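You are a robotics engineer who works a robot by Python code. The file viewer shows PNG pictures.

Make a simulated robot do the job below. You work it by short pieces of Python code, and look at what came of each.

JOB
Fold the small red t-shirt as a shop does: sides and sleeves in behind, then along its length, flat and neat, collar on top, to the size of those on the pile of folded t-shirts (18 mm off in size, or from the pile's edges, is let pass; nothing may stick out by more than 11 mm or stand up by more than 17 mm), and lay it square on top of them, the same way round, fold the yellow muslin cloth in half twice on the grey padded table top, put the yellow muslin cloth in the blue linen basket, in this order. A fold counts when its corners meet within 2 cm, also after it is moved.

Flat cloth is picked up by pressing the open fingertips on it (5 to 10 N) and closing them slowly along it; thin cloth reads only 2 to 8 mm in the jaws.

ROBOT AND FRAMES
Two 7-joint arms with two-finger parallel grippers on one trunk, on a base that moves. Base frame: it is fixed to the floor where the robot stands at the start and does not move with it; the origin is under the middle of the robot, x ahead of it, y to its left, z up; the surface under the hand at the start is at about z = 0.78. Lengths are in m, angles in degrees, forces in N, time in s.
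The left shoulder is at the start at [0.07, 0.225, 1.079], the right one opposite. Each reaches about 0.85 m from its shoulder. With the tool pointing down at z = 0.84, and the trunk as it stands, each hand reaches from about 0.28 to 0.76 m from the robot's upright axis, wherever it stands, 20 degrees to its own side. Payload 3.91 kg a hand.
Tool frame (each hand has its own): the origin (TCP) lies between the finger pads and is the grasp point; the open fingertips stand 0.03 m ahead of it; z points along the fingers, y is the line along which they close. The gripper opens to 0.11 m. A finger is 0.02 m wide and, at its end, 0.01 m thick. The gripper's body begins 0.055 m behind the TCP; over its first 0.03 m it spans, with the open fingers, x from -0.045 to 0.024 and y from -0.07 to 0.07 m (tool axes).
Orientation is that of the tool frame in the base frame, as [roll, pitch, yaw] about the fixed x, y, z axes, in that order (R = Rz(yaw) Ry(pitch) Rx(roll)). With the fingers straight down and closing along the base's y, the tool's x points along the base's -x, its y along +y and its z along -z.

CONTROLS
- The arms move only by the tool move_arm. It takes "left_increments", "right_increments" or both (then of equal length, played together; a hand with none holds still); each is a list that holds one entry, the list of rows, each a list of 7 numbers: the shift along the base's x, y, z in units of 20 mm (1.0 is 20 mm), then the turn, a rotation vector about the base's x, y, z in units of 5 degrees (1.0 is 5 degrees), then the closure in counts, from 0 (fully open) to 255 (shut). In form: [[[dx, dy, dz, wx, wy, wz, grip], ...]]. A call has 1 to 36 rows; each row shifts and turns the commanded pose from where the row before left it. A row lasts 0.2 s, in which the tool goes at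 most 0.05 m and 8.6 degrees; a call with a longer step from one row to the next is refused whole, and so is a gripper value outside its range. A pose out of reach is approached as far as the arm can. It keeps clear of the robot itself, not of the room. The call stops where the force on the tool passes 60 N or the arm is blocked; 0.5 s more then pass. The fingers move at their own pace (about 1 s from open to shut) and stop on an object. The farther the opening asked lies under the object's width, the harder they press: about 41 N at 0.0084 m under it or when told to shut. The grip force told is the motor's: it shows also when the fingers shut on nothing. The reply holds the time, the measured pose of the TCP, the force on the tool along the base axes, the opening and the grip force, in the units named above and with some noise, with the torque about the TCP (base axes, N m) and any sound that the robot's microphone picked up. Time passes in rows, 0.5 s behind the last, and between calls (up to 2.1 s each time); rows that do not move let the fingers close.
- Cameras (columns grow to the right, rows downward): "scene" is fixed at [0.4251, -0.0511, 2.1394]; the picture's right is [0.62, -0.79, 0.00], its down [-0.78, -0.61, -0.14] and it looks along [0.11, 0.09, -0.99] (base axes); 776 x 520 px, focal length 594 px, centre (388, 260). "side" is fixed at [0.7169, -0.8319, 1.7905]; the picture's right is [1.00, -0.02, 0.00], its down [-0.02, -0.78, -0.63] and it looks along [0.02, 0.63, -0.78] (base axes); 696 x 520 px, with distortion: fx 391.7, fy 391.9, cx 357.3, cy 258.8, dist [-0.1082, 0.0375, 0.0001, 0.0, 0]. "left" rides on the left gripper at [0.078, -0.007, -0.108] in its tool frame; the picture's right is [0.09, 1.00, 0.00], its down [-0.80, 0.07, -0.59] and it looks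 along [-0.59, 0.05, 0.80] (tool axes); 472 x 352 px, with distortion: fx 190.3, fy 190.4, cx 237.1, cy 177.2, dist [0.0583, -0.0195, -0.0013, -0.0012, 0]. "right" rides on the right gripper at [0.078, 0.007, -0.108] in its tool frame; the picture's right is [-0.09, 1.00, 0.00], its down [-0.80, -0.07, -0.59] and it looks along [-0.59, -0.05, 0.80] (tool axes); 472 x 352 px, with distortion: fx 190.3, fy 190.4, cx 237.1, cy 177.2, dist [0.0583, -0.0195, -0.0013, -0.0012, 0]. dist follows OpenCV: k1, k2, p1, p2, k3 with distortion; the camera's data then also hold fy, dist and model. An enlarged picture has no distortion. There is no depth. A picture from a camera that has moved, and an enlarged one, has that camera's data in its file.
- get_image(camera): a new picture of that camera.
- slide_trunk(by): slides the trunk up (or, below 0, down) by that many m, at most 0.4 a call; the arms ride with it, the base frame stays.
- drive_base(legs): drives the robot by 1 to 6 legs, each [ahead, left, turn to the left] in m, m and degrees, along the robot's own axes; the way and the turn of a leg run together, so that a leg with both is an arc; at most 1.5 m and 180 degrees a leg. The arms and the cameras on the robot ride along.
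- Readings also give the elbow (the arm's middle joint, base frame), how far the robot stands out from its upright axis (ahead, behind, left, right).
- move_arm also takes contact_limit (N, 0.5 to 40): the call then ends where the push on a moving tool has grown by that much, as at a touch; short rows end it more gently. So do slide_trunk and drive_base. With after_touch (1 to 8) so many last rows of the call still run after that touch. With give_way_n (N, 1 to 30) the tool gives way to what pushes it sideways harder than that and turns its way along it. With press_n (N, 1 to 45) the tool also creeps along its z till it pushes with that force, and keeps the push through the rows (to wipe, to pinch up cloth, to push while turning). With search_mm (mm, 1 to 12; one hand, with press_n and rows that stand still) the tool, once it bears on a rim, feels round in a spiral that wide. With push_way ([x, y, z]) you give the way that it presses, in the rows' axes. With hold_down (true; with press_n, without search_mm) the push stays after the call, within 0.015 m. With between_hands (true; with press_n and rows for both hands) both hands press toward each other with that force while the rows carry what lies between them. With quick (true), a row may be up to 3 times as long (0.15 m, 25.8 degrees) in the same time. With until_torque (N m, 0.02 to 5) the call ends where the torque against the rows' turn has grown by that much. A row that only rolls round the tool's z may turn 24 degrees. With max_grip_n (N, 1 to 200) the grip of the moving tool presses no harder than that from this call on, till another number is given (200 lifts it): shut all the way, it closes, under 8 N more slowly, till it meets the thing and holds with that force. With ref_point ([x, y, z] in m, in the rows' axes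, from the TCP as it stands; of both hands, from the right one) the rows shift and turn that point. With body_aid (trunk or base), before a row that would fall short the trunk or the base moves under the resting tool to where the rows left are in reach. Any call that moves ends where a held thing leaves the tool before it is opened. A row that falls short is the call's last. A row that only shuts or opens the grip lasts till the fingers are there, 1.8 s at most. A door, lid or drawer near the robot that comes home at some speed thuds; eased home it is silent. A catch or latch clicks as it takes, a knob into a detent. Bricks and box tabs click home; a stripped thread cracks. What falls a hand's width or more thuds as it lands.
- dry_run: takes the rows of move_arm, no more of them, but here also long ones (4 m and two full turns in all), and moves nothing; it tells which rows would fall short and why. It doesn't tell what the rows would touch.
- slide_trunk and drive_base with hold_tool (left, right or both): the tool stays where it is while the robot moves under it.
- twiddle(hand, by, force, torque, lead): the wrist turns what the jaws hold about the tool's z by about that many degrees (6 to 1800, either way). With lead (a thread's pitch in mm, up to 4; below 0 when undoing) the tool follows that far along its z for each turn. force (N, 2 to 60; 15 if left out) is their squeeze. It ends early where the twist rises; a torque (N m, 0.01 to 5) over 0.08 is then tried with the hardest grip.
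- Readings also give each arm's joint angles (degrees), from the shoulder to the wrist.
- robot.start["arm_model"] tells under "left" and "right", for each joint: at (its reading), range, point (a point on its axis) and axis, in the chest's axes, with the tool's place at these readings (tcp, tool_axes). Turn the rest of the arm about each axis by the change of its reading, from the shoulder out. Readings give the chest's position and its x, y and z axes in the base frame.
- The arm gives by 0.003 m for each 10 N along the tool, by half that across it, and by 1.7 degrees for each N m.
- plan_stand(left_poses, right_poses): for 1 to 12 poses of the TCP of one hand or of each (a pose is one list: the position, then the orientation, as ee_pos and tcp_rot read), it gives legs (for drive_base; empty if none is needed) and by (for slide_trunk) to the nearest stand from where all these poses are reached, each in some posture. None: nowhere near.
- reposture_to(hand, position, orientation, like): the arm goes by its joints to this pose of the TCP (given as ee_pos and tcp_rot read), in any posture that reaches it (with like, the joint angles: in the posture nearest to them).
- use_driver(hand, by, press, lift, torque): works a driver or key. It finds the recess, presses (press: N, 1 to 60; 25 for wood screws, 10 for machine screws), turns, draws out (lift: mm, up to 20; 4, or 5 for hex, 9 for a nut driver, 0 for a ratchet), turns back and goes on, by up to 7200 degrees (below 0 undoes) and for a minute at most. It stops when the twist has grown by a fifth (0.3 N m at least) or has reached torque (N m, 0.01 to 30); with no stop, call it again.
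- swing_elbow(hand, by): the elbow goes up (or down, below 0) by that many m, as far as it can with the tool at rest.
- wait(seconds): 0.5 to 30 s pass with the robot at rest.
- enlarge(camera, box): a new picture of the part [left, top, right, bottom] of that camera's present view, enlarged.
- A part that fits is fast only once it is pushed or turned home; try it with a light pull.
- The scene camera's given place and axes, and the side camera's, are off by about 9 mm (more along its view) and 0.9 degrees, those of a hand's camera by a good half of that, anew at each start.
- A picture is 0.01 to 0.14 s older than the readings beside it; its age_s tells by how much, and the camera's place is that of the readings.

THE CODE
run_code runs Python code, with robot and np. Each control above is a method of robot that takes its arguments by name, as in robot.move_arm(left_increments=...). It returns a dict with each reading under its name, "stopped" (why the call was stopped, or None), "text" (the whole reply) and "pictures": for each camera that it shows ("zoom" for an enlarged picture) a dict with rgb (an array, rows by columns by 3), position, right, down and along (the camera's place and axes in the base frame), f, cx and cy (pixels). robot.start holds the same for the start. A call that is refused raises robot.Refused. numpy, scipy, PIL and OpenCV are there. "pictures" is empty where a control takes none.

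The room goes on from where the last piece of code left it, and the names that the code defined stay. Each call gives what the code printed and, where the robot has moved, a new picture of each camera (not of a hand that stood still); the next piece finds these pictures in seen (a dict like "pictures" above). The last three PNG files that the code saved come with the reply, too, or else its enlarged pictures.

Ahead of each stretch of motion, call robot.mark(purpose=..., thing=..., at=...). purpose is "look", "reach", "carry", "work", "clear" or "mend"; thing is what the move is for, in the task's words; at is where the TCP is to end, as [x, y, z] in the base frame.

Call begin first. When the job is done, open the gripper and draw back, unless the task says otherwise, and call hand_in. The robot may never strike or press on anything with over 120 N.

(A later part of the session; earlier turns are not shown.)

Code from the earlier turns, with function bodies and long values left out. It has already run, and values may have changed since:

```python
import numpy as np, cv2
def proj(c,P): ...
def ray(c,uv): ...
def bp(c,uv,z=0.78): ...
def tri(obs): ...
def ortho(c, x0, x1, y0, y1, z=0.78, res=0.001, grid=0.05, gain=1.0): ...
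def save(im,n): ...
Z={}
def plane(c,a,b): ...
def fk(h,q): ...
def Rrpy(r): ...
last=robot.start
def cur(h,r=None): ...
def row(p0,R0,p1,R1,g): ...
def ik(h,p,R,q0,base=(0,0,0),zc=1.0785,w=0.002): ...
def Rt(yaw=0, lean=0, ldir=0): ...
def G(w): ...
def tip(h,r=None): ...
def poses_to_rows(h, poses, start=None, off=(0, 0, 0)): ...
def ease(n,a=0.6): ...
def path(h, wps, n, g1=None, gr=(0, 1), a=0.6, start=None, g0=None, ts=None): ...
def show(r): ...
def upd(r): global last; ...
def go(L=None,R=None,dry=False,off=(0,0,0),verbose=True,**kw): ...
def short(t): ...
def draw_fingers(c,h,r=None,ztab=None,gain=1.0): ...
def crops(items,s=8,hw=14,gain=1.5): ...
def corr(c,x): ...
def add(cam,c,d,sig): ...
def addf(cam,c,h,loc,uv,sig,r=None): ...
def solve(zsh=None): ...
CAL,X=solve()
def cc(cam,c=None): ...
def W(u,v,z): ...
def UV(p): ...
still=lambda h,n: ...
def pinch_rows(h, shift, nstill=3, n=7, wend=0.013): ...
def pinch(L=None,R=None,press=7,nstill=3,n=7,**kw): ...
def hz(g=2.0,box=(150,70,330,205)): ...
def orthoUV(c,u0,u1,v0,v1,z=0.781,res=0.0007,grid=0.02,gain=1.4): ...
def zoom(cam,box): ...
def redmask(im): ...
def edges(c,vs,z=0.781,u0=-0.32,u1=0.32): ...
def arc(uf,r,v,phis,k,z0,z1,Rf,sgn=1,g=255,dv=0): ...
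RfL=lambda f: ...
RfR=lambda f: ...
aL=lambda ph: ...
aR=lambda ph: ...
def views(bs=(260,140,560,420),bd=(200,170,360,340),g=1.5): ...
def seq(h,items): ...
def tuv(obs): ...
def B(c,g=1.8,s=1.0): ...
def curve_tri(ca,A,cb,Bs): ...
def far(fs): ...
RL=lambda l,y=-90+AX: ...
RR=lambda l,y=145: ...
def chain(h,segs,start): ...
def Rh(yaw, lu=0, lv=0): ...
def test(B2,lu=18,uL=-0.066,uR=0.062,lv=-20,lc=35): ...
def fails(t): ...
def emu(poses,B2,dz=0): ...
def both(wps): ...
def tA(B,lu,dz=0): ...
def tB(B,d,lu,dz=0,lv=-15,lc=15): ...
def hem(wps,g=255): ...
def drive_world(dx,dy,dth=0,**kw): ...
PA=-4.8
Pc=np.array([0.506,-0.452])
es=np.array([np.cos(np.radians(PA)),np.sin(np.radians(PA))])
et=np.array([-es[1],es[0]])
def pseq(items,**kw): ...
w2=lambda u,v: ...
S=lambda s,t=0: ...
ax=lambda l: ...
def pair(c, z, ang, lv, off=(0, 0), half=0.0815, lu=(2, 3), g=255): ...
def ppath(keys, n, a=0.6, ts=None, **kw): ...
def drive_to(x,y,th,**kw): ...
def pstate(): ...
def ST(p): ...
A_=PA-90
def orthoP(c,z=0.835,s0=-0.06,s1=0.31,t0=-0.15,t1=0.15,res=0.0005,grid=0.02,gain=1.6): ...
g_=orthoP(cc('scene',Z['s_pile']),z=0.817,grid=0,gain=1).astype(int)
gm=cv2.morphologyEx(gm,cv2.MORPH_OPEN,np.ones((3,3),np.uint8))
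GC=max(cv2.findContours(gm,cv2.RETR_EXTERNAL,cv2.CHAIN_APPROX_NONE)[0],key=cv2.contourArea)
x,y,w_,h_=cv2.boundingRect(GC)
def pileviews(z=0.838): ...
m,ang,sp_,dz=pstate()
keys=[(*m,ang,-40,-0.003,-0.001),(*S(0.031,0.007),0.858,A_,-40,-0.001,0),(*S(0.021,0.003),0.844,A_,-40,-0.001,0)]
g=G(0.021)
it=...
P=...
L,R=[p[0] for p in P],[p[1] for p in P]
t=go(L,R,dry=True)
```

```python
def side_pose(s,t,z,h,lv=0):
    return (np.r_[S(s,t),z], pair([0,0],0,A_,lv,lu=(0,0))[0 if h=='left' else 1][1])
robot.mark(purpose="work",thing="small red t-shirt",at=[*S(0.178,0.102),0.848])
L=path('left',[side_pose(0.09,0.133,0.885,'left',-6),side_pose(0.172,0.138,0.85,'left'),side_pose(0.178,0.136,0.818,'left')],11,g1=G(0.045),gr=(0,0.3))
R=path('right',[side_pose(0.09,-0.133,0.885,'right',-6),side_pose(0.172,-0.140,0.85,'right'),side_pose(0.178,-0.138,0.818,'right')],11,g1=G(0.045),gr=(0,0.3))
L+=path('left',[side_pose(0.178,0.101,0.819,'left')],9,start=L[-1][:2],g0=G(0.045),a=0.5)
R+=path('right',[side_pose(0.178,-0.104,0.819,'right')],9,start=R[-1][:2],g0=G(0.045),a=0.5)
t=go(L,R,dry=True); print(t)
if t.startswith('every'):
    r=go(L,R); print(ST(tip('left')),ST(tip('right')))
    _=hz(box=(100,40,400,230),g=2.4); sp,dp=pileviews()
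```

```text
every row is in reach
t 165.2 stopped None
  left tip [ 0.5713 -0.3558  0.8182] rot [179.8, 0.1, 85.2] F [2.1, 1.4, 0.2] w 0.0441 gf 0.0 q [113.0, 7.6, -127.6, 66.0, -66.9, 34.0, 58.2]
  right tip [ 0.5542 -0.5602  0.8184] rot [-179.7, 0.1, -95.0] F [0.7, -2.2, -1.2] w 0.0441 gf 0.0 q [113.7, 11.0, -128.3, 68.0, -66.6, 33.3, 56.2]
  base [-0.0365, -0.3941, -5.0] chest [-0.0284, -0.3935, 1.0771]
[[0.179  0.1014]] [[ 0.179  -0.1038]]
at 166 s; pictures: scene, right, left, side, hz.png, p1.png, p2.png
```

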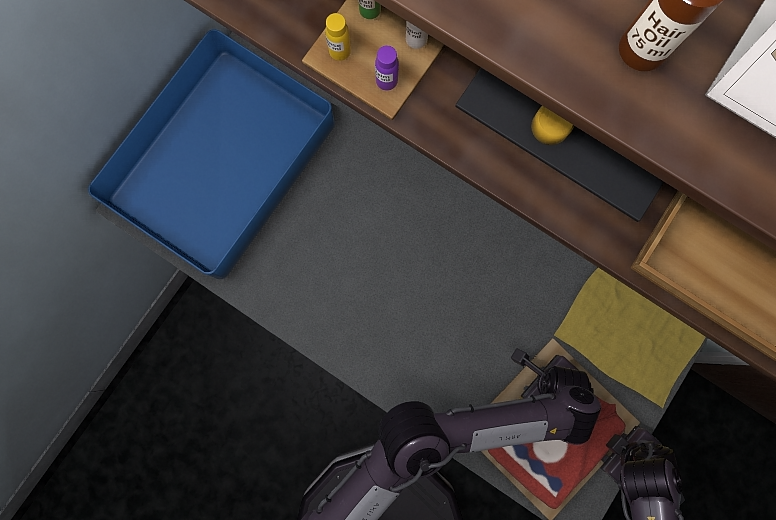

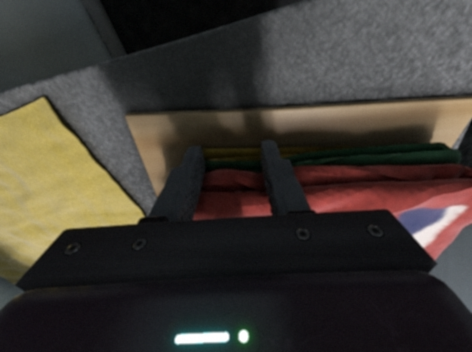

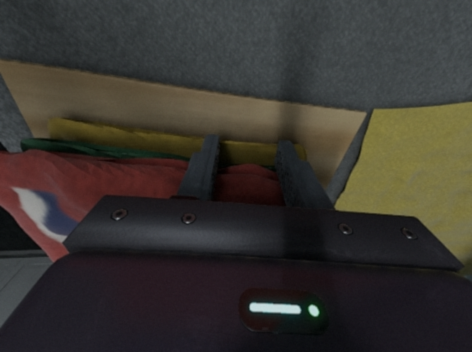

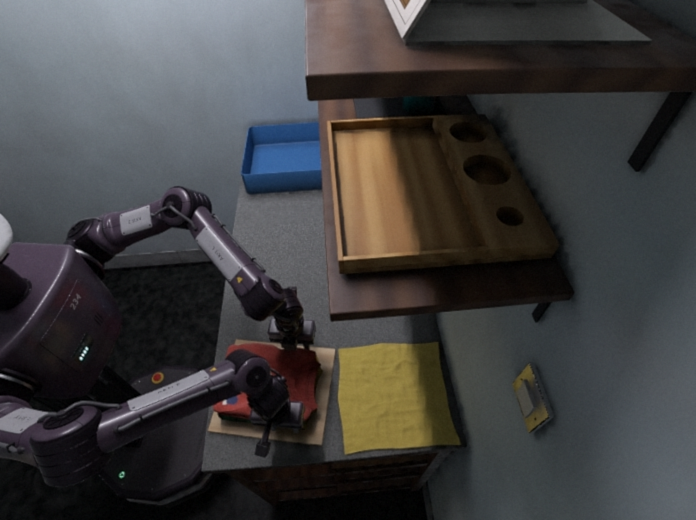

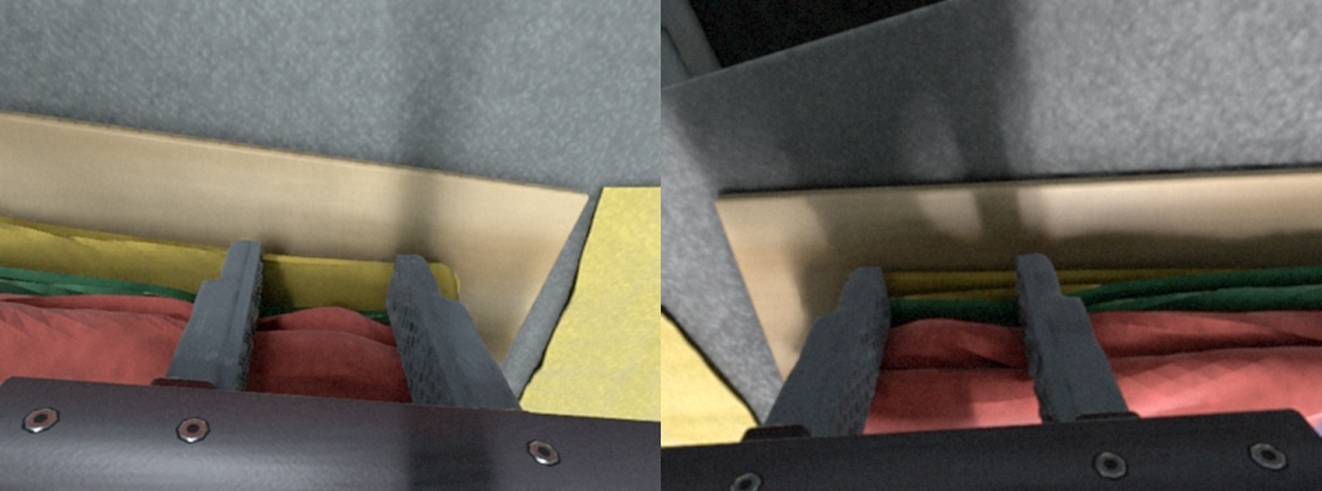

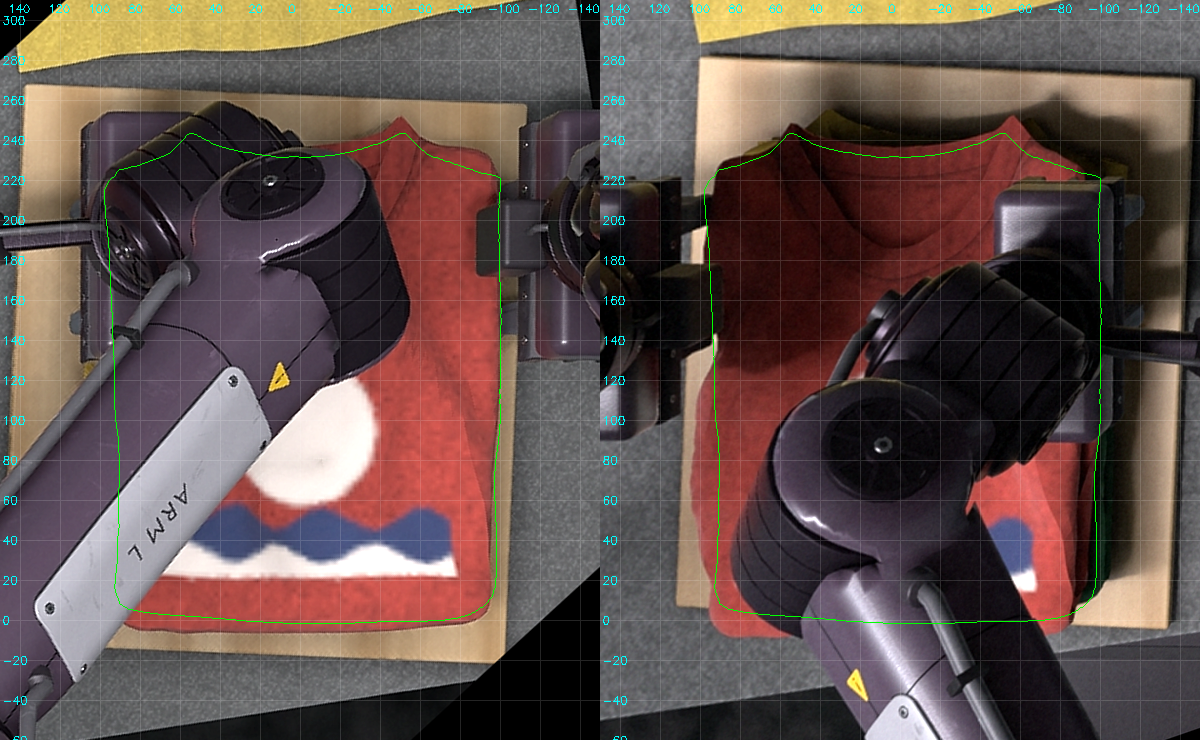

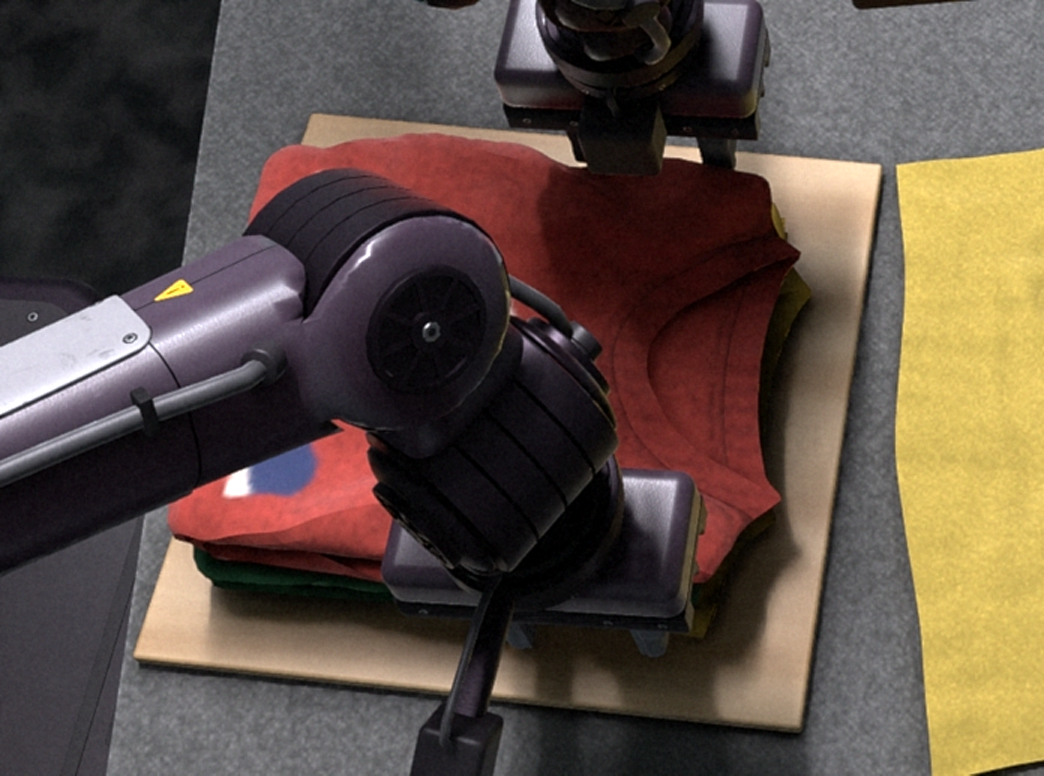

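```python
robot.mark(purpose="clear",thing="small red t-shirt",at=[*S(0.17,0.22),0.92])
L=path('left',[side_pose(0.178,0.128,0.821,'left'),side_pose(0.175,0.17,0.86,'left'),side_pose(0.17,0.225,0.89,'left')],10)
R=path('right',[side_pose(0.178,-0.131,0.821,'right'),side_pose(0.16,-0.16,0.87,'right',-4),side_pose(0.05,-0.17,0.91,'right',-12)],10)
t=go(L,R,dry=True); print(t)
if t.startswith('every'):
    r=go(L,R)
    _=hz(box=(60,20,420,240),g=2.4); sp,dp=pileviews()
```

```text
every row is in reach
t 169.0 stopped None
  left tip [ 0.5713 -0.231   0.8906] rot [-179.9, -0.2, 85.2] F [2.7, -3.0, -1.8] w 0.0441 gf 0.1 q [124.8, 22.0, -133.4, 73.7, -72.0, 38.2, 45.6]
  right tip [ 0.4198 -0.6153  0.9098] rot [-168.2, -0.3, -94.9] F [1.2, 1.9, 0.0] w 0.0441 gf 0.1 q [136.9, 41.9, -122.6, 117.4, -71.6, 18.7, 71.0]
  base [-0.0365, -0.3941, -5.0] chest [-0.0294, -0.3935, 1.0782]
at 169 s; pictures: scene, right, left, side, hz.png, p1.png, p2.png
```

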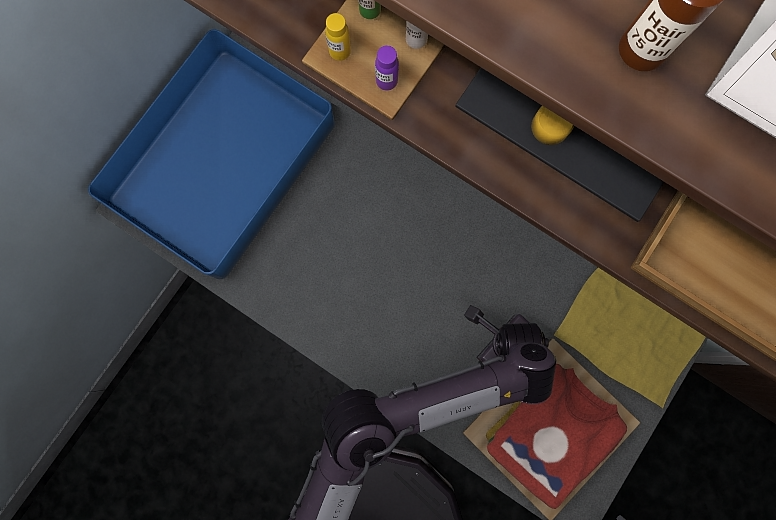

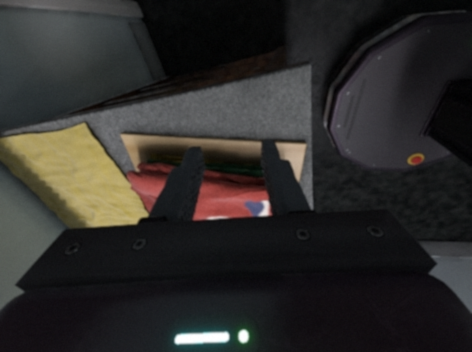

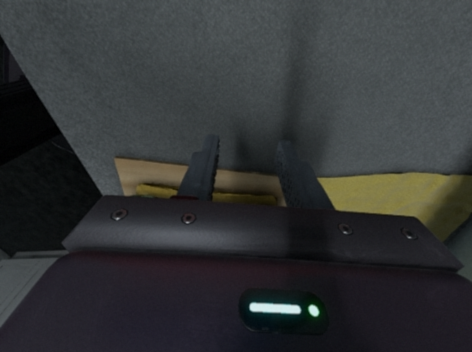

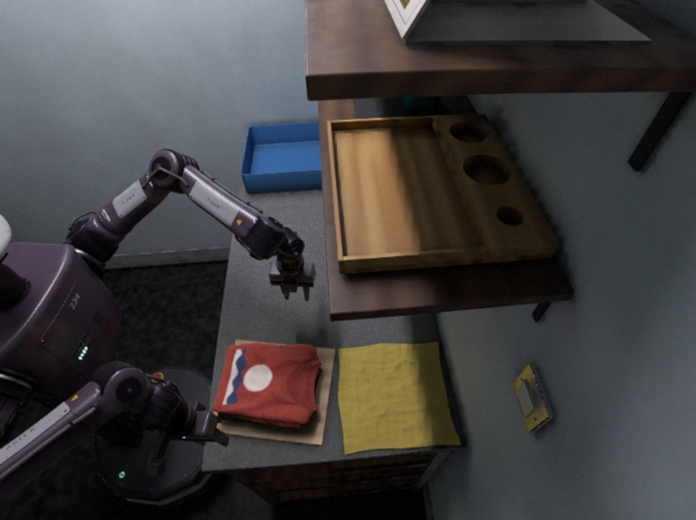

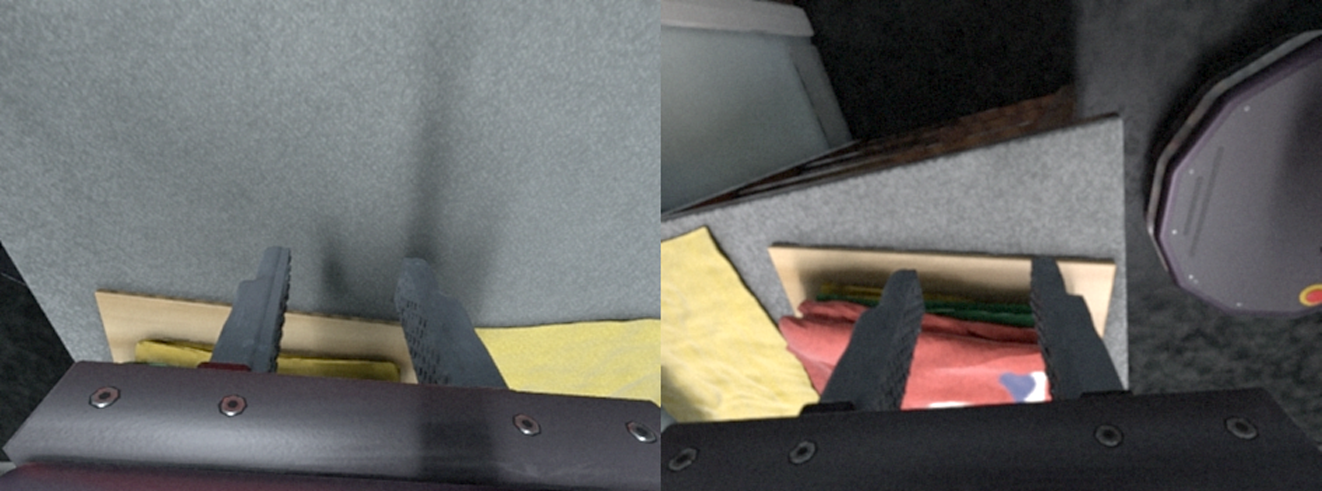

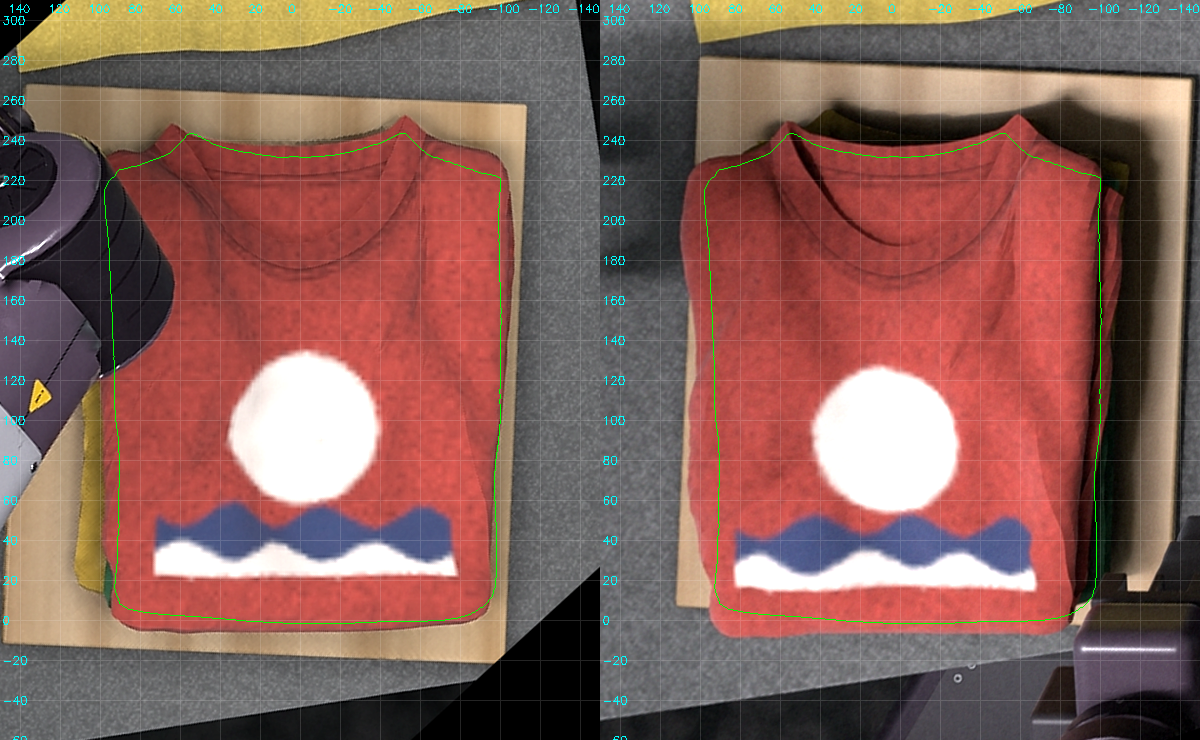

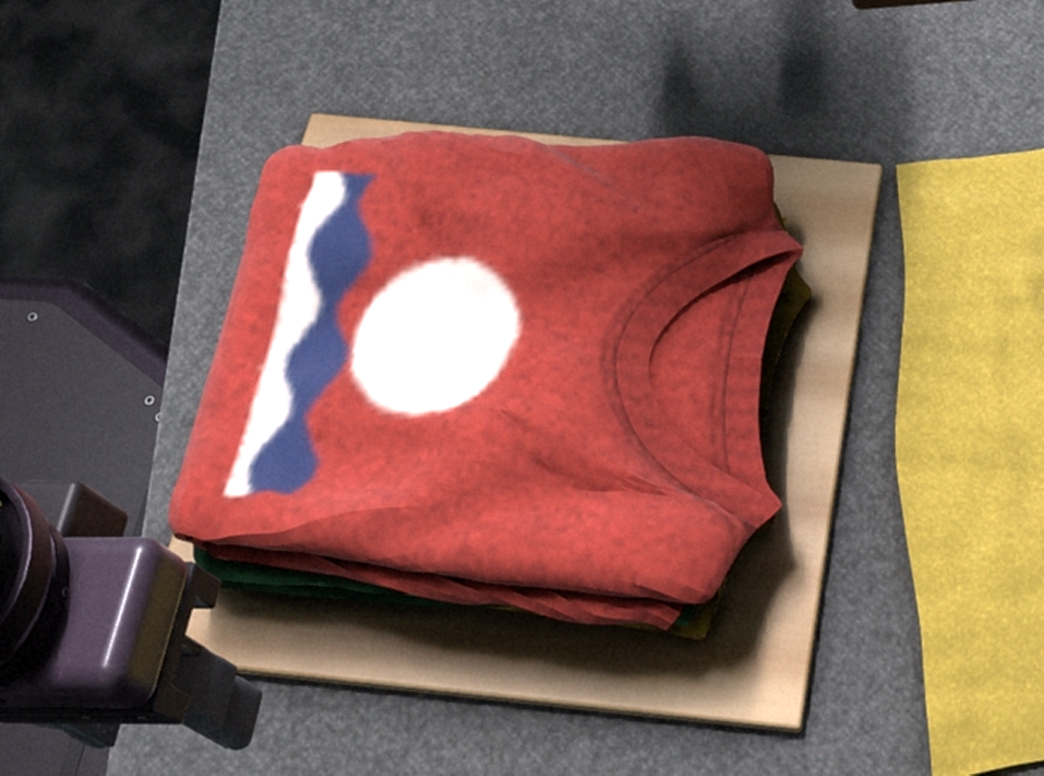

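```python
from scipy.ndimage import gaussian_filter, median_filter
def hp(im):
    a=np.log(im.astype(np.float32).sum(2)+20); return gaussian_filter(a,0.9)-gaussian_filter(a,4)
def sweep(ca,cb,zs=np.arange(0.80,0.885,0.001),res=0.001,win=7):
    best=[]
    for z in zs:
        a=hp(orthoP(ca,z,res=res,grid=0,gain=1)); b=hp(orthoP(cb,z,res=res,grid=0,gain=1))
        a=np.clip(a,-0.04,0.04); b=np.clip(b,-0.04,0.04)
        best.append(gaussian_filter(a*b,win)/np.sqrt(gaussian_filter(a*a,win)*gaussian_filter(b*b,win)+1e-12))
    C=gaussian_filter(np.array(best),(1,0,0)); return zs[C.argmax(0)],C.max(0)
def hmap(ca,cb):
    H,Q=sweep(ca,cb); H=median_filter(H,9)
    print('   s\\t '+' '.join('%5d'%t for t in range(100,-101,-20)))
    for s in range(240,-1,-20):
        print('%5d  '%s+' '.join(('%5d'%round(H[310-s,150-t]*1000) if Q[310-s,150-t]>0.35 else '    .') for t in range(100,-101,-20)))
    im=cv2.applyColorMap(np.clip((H-0.81)/0.06*255,0,255).astype(np.uint8),cv2.COLORMAP_JET)[...,::-1].copy(); im[Q<0.35]=0
    return H,Q,cv2.resize(im,None,fx=2,fy=2,interpolation=cv2.INTER_NEAREST)
sp2=zoom('scene',(475,350,645,515)); dp2=zoom('side',(208,335,328,435))
H,Q,im=hmap(sp2,dp2)
print('green'); H0,Q0,im0=hmap(cc('scene',Z['s_pile']),cc('side',Z['d_pile']))
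save(np.hstack([im,im0]),'o1.png')
```

```text
s\t   100    80    60    40    20     0   -20   -40   -60   -80  -100
  240    800   832     .     .     .   802     .   830   882   882   801
  220      .   802   863   836   836     .   842   833   838   834   860
  200      .     .   802     .   839   845   834   838   847     .   843
  180      .     .   818   848     .     .   815   851   849     .   845
  160      .     .   810   851   848   852   855     .   850   855   844
  140      .     .     .   858   852   859   858   859   855   856   843
  120      .     .   864   853   852   859   856   858   858   856   843
  100    884   860   861   851   850   847   854   854   803   859   845
   80    882   863   860   850   850   847   849   851   850     .   845
   60    840   854   855   853   849   849   848   848   850   846     .
   40    857   852   856   857   847   845   848   851   853     .   838
   20    884   852   855   856   854   850   852   854   856   870   866
    0      .     .   851   860   860   861     .   855   864     .     .
green
   s\t   100    80    60    40    20     0   -20   -40   -60   -80  -100
  240    841   801   884   809   862   800   801   812   800   800   800
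  220      .   803   819   816   816   816   814   815   817   847   854
  200    820   822   821     .   816   811   809   814   817     .   851
  180    805   823   823   822   821   823   818   817   819   866   848
  160    820   822   824   824   825   825   819   819   819     .   845
  140    852   852   823   823   825   825   821   820   821   822   845
  120    819   823   825   822   823   824   820   820   822   825   846
  100    819     .   824   822   821   822   820   821   822     .   845
   80    817   866   823   822   822   824   820   821   822     .   846
   60    817   816   824   822   823   823   818   819   823     .   845
   40    817   818   828   824   823   823   823   826   827     .   844
   20    818   824   826   826   824   824   825   827   829   827   810
    0      .   817   818   850   815   814   815   817   818   820   807
at 169 s; pictures: o1.png
```

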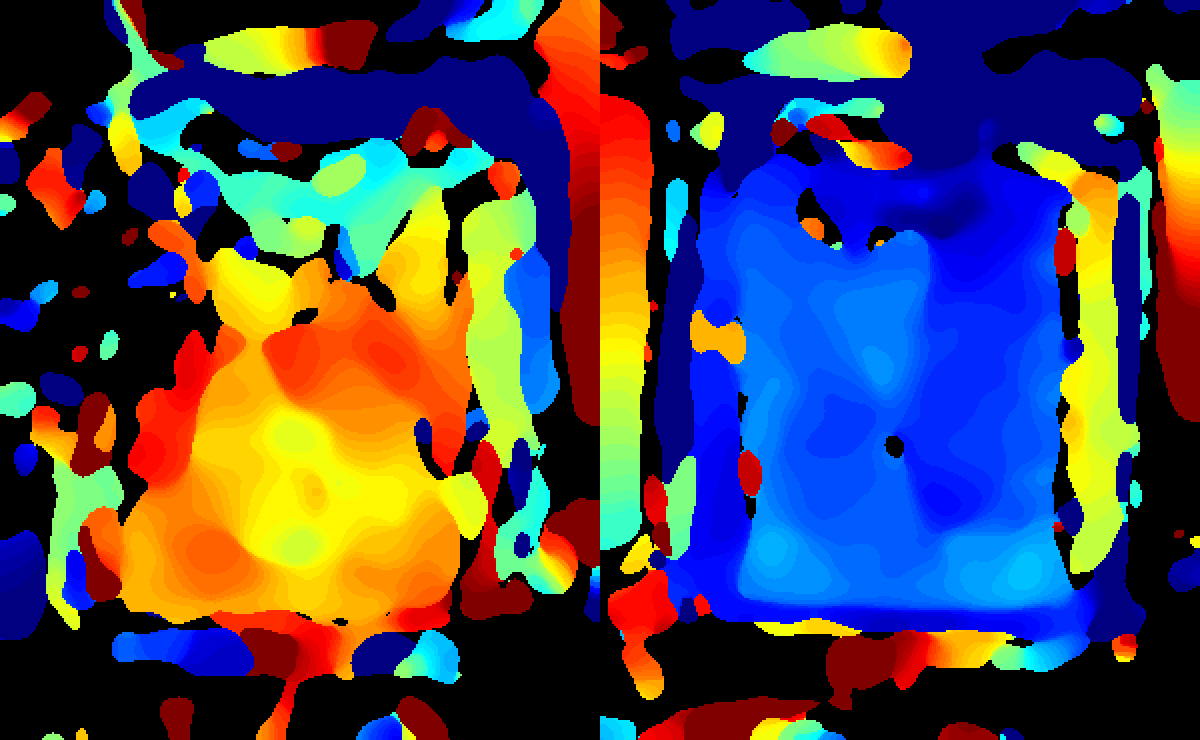

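```python
import inspect
pileviews()
```

```text
at 169 s; pictures: p1.png, p2.png
```

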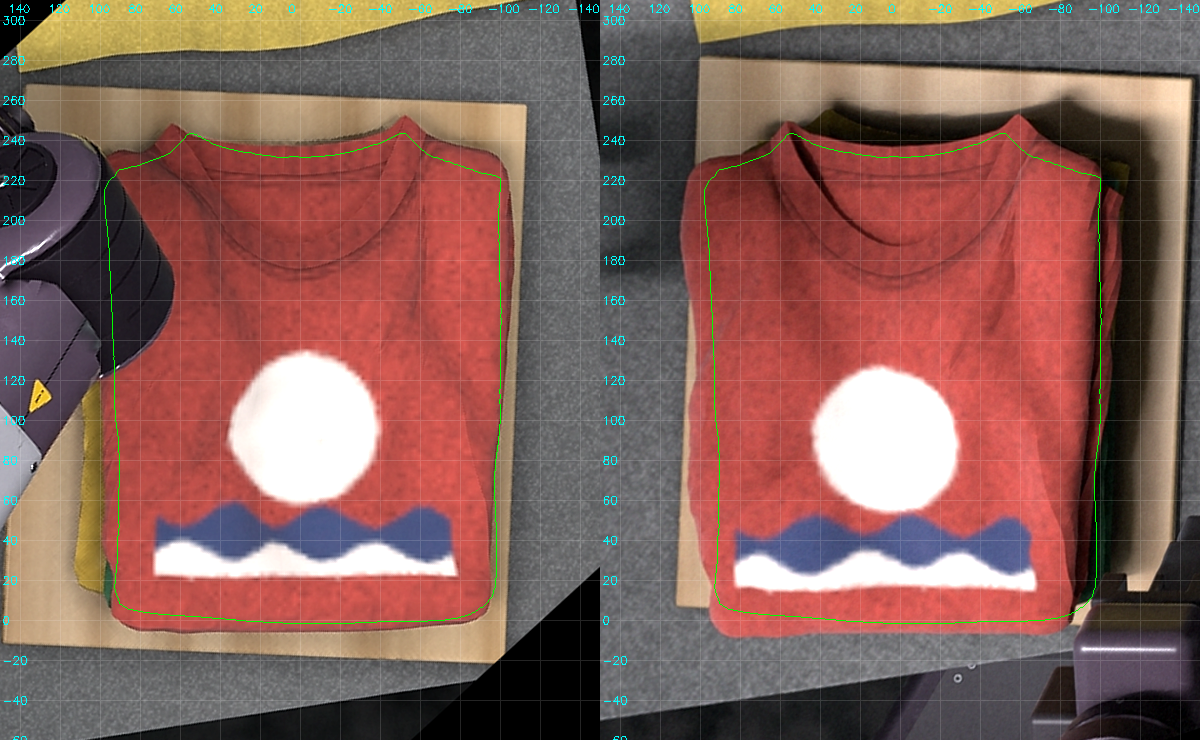

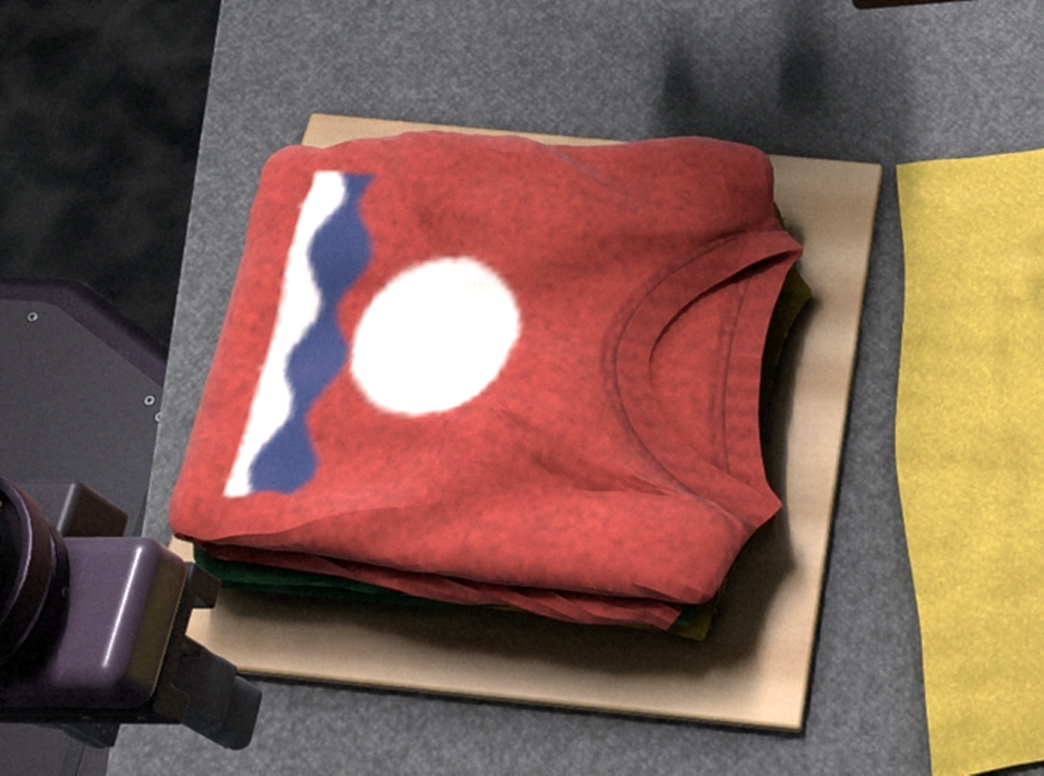

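```python
a=robot.get_image(camera='left')['pictures']['left']; b=robot.get_image(camera='right')['pictures']['right']
save(np.hstack([B(a,2.0,2),B(b,2.0,2)]),'h.png')
print(list(CAL.keys()))
print(last['text'] if 'text' in last else last.keys())
```

```text
['scene', 'side', 'left', 'right']
time: 169.0
left_ee_pos: [0.5713, -0.2311, 0.9206]
left_tcp_rot: [-179.9, -0.2, 85.2]
left_ft_force: [2.7, -3.0, -1.8]
left_ft_torque: [0.4, 0.33, 0.07]
left_gripper_width: 0.0441
left_grip_force: 0.1
left_joint angles: [124.8, 22.0, -133.4, 73.7, -72.0, 38.2, 45.6]
left_elbow: [0.304, -0.097, 1.229]
right_ee_pos: [0.4137, -0.6146, 0.9392]
right_tcp_rot: [-168.2, -0.3, -94.9]
right_ft_force: [1.2, 1.9, 0.0]
right_ft_torque: [-0.16, 0.18, 0.03]
right_gripper_width: 0.0441
right_grip_force: 0.1
right_joint angles: [136.9, 41.9, -122.6, 117.4, -71.6, 18.7, 71.0]
right_elbow: [0.167, -0.825, 1.242]
left joints allow a turn about the tool's z of: [220.0, -130.0]
right joints allow a turn about the tool's z of: [100.0, -250.0]
trunk travel left (down, up): [-0.573, 0.367]
robot x, y, heading: [-0.0365, -0.3941, -5.0]
stands out: [0.64, 0.26, 0.4, 0.49]
chest position: [-0.0294, -0.3935, 1.0782]
chest axes: [[0.9962, -0.0874, -0.0045], [0.0874, 0.9962, 0.0002], [0.0044, -0.0006, 1.0]]
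at 169 s; pictures: h.png
```

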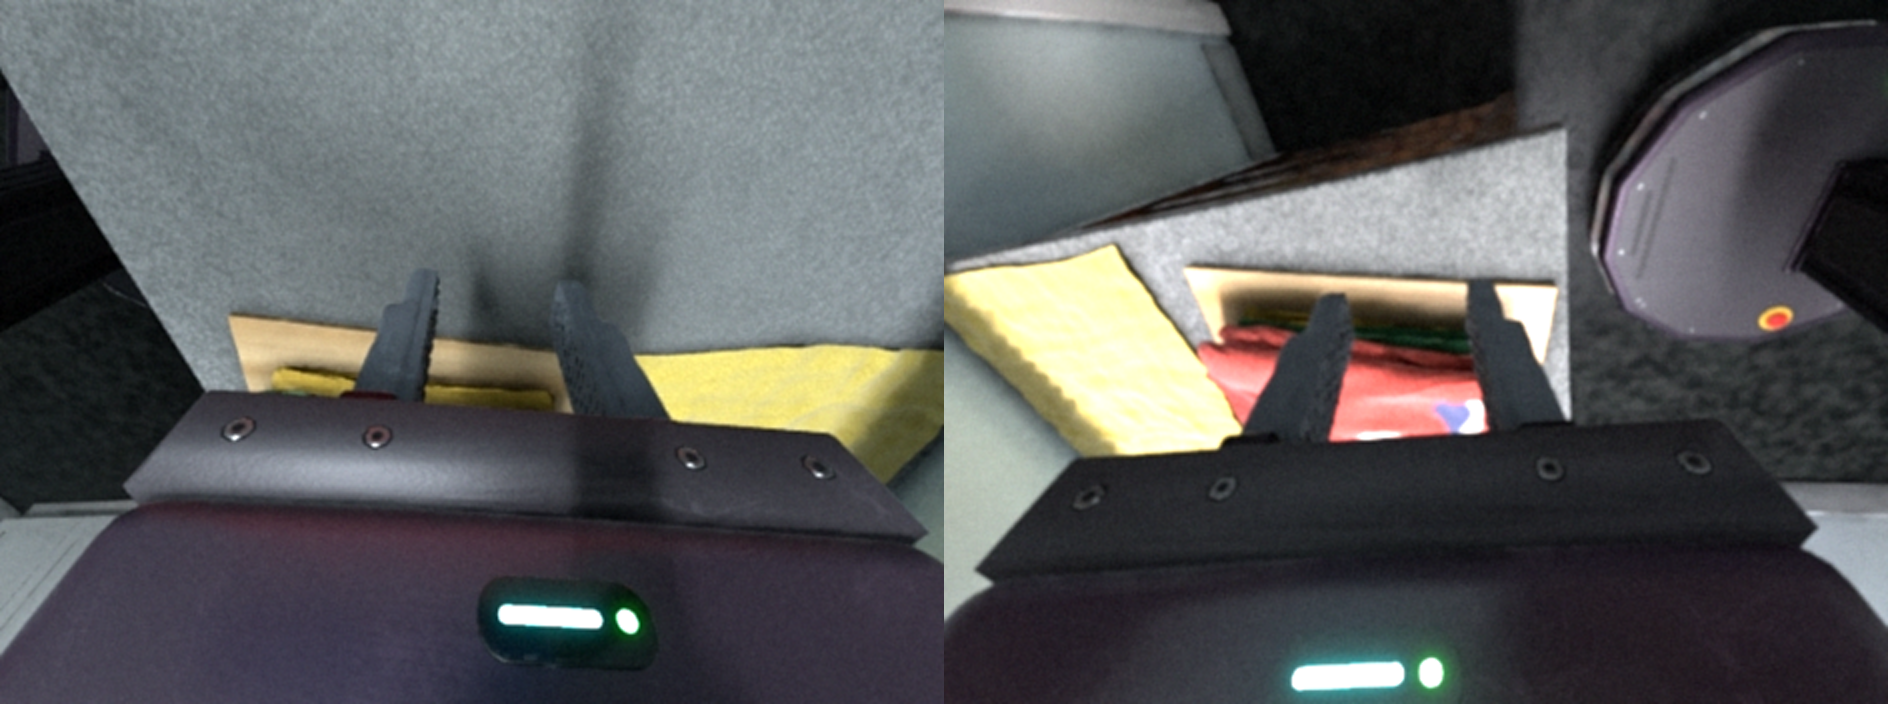

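```python
H0,Q0,im=hmap(zoom('scene',(475,350,645,515)),zoom('side',(208,335,328,435)))
save(im,'hm.png')
sc=cc('scene',robot.get_image(camera='scene')['pictures']['scene']); sd=cc('side',robot.get_image(camera='side')['pictures']['side'])
print(proj(sc,np.array([[0.68,-0.338,0.78],[0.695,-0.618,0.78],[0.96,-0.32,0.78],[0.97,-0.6,0.78]])))
print(proj(sd,np.array([[0.68,-0.338,0.78],[0.695,-0.618,0.78],[0.96,-0.32,0.78],[0.97,-0.6,0.78]])))
save(np.hstack([B(sc,1.4),B(sd,1.6)]),'all.png')
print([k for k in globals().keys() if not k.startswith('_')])
```

```text
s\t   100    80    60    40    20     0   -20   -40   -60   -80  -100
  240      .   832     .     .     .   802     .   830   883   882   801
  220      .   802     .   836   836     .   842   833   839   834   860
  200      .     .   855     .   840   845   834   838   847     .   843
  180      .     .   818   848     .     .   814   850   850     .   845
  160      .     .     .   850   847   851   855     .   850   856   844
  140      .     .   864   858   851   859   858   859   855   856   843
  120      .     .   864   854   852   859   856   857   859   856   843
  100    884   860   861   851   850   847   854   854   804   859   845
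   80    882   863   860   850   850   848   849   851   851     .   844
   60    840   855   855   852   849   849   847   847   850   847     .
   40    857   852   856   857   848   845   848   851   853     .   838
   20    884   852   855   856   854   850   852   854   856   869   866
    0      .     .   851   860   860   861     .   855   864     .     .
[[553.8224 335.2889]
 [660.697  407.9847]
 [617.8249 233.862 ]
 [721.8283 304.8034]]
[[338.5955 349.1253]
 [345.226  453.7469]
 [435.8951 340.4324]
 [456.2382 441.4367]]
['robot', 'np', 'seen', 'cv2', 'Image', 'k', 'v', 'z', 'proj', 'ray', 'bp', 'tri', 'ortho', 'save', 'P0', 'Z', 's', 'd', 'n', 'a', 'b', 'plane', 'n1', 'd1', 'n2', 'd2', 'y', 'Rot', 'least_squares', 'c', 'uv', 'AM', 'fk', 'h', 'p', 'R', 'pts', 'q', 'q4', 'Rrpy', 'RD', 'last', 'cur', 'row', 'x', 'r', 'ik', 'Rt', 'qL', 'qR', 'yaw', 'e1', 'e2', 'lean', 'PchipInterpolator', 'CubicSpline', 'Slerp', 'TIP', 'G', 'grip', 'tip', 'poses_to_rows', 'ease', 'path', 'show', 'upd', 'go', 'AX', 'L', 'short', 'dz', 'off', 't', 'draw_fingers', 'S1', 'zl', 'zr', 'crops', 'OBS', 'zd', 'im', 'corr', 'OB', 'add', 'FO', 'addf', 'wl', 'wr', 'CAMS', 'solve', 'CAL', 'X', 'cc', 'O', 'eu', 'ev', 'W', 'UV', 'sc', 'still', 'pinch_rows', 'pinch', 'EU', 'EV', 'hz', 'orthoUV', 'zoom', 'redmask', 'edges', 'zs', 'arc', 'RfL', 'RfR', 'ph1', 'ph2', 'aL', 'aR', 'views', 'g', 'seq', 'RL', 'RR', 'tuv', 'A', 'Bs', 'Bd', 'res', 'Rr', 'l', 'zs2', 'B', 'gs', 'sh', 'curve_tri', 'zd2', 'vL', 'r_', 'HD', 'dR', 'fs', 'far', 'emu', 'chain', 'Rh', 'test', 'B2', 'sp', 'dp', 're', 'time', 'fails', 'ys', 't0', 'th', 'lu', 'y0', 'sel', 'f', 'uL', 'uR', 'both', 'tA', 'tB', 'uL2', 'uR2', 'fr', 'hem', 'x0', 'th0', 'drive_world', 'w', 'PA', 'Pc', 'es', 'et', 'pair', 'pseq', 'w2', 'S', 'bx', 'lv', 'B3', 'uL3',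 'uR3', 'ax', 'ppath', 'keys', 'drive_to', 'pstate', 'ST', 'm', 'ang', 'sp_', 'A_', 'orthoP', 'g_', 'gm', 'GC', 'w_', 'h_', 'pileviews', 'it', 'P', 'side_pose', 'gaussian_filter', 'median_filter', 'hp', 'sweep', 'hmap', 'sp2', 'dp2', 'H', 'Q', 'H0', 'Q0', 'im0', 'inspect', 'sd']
at 169 s; pictures: hm.png, all.png
```

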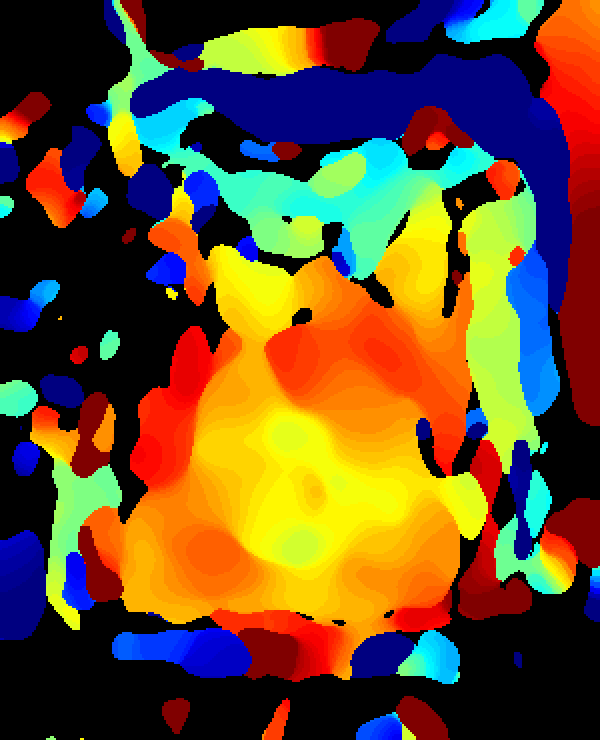

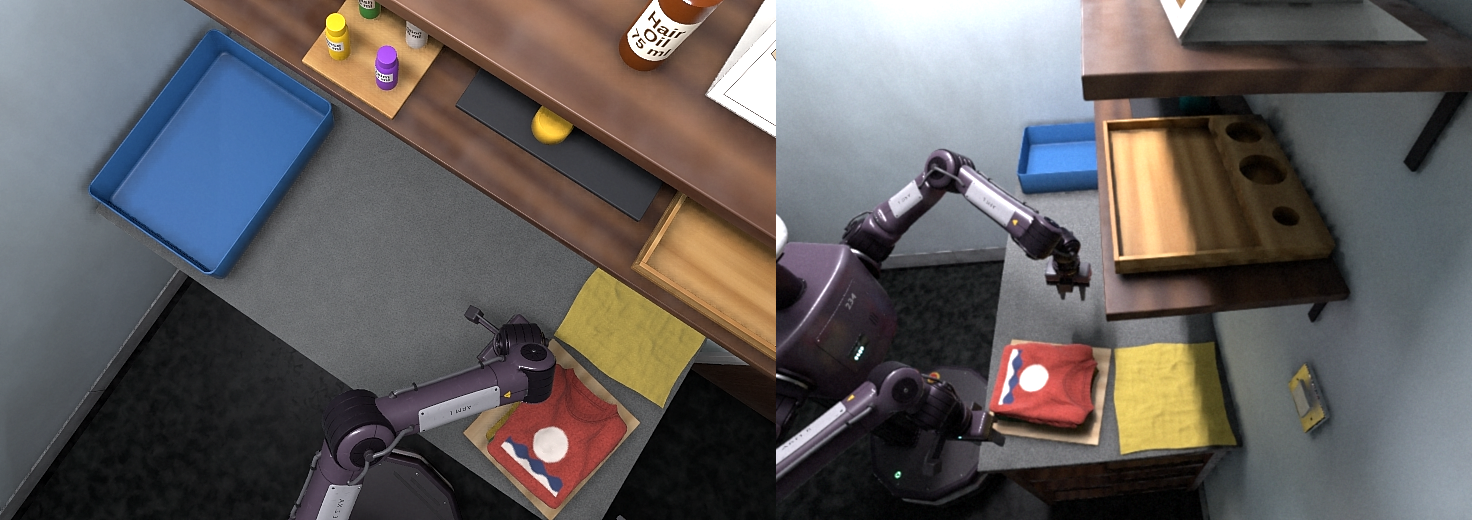

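```python
sN=0.188
pl=side_pose(sN,0.136,0.821,'left'); pr=side_pose(sN,-0.136,0.821,'right')
pl0=side_pose(sN,0.150,0.86,'left'); pr0=side_pose(sN-0.02,-0.150,0.865,'right')
L=path('left',[pl0,pl],10,g1=G(0.036)); R=path('right',[pr0,pr],10,g1=G(0.036))
t=go(L,R,dry=True); print(short(t))
print(pl[0],pr[0])
if not fails(t):
    robot.mark(purpose='reach',thing='small red t-shirt',at=[float(v) for v in pl[0]+[0,0,0.03]])
    go(L,R)
    a,b=hz(2.0,(130,70,350,235))
```

```text
OK
[ 0.5831 -0.322   0.821 ] [ 0.5604 -0.593   0.821 ]
t 171.7 stopped None
  left tip [ 0.5834 -0.3225  0.821 ] rot [180.0, 0.0, 85.1] F [1.8, 1.9, -1.2] w 0.0371 gf 0.1 q [112.9, 10.5, -128.7, 64.6, -67.9, 34.4, 53.4]
  right tip [ 0.5606 -0.5931  0.8208] rot [-179.9, 0.1, -94.8] F [0.5, 0.3, 1.1] w 0.0359 gf 0.0 q [113.7, 13.4, -129.9, 66.2, -67.1, 34.2, 51.6]
  base [-0.0365, -0.3941, -5.0] chest [-0.0285, -0.3936, 1.0777]
at 172 s; pictures: scene, right, left, side, hz.png
```

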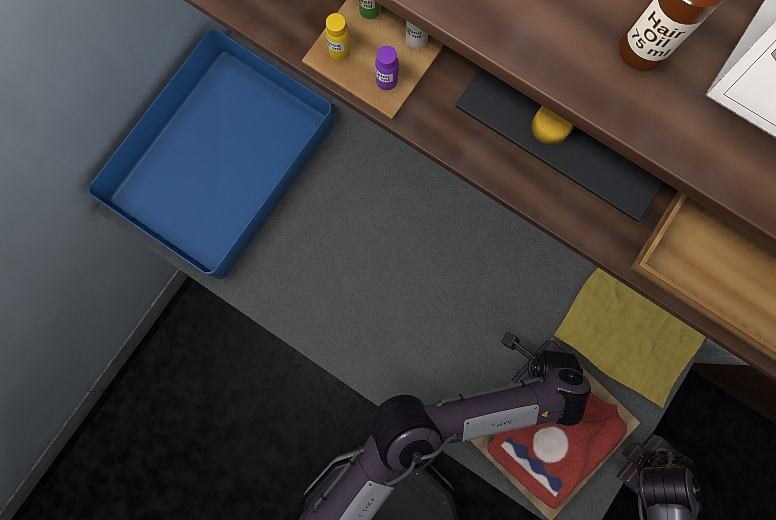

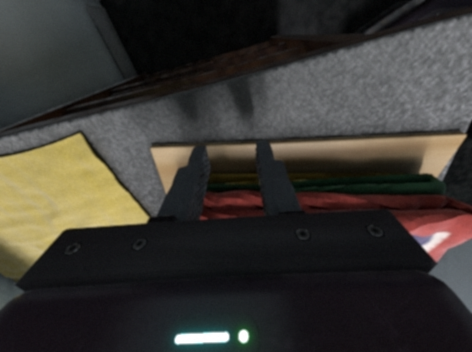

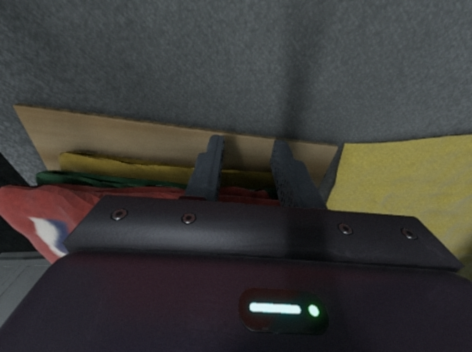

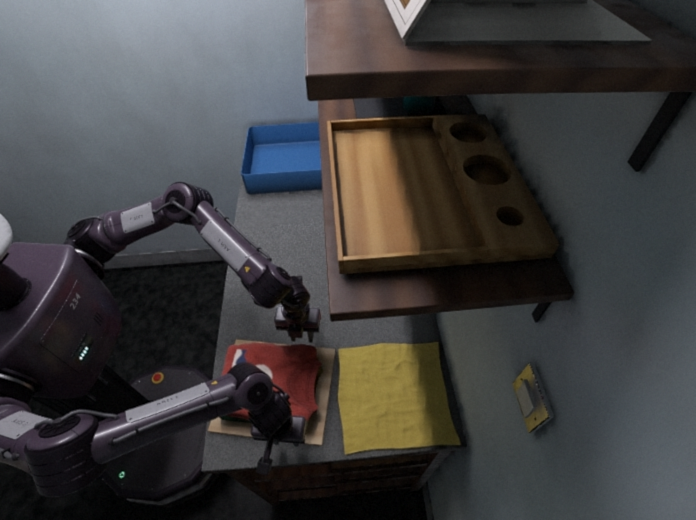

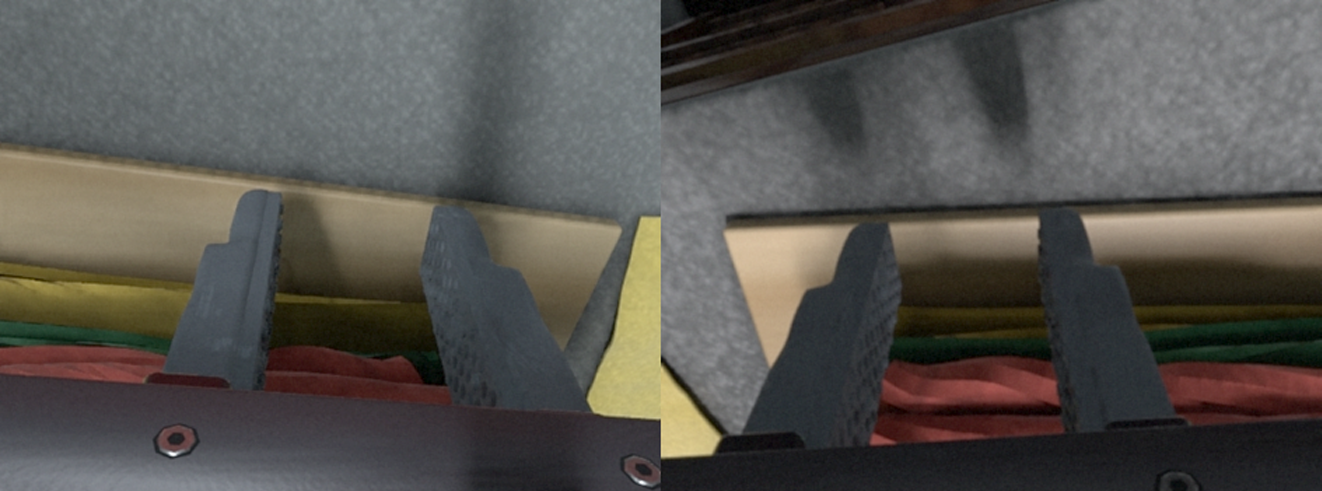

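```python
pl1=side_pose(sN-0.002,0.091,0.8228,'left'); pr1=side_pose(sN,-0.092,0.8225,'right')
L=path('left',[pl1],9,a=0.3); R=path('right',[pr1],9,a=0.3)
robot.mark(purpose='work',thing='small red t-shirt',at=[float(v) for v in pl1[0]+[0,0,0.03]])
go(L,R,contact_limit=12)
a,b=hz(2.0,(130,70,350,235))
pileviews()
```

```text
t 174.2 stopped None
  left tip [ 0.5772 -0.3665  0.823 ] rot [179.8, 0.3, 85.6] F [1.2, 1.8, 0.6] w 0.0355 gf 0.0 q [112.1, 5.1, -127.5, 62.2, -67.7, 35.3, 57.6]
  right tip [ 0.5643 -0.5488  0.8225] rot [180.0, 0.1, -94.8] F [1.2, -1.9, -0.5] w 0.0359 gf 0.1 q [112.1, 7.7, -127.8, 62.6, -68.3, 34.9, 54.2]
  base [-0.0365, -0.3941, -5.0] chest [-0.0284, -0.3935, 1.0789]
at 175 s; pictures: scene, right, left, side, hz.png, p1.png, p2.png
```

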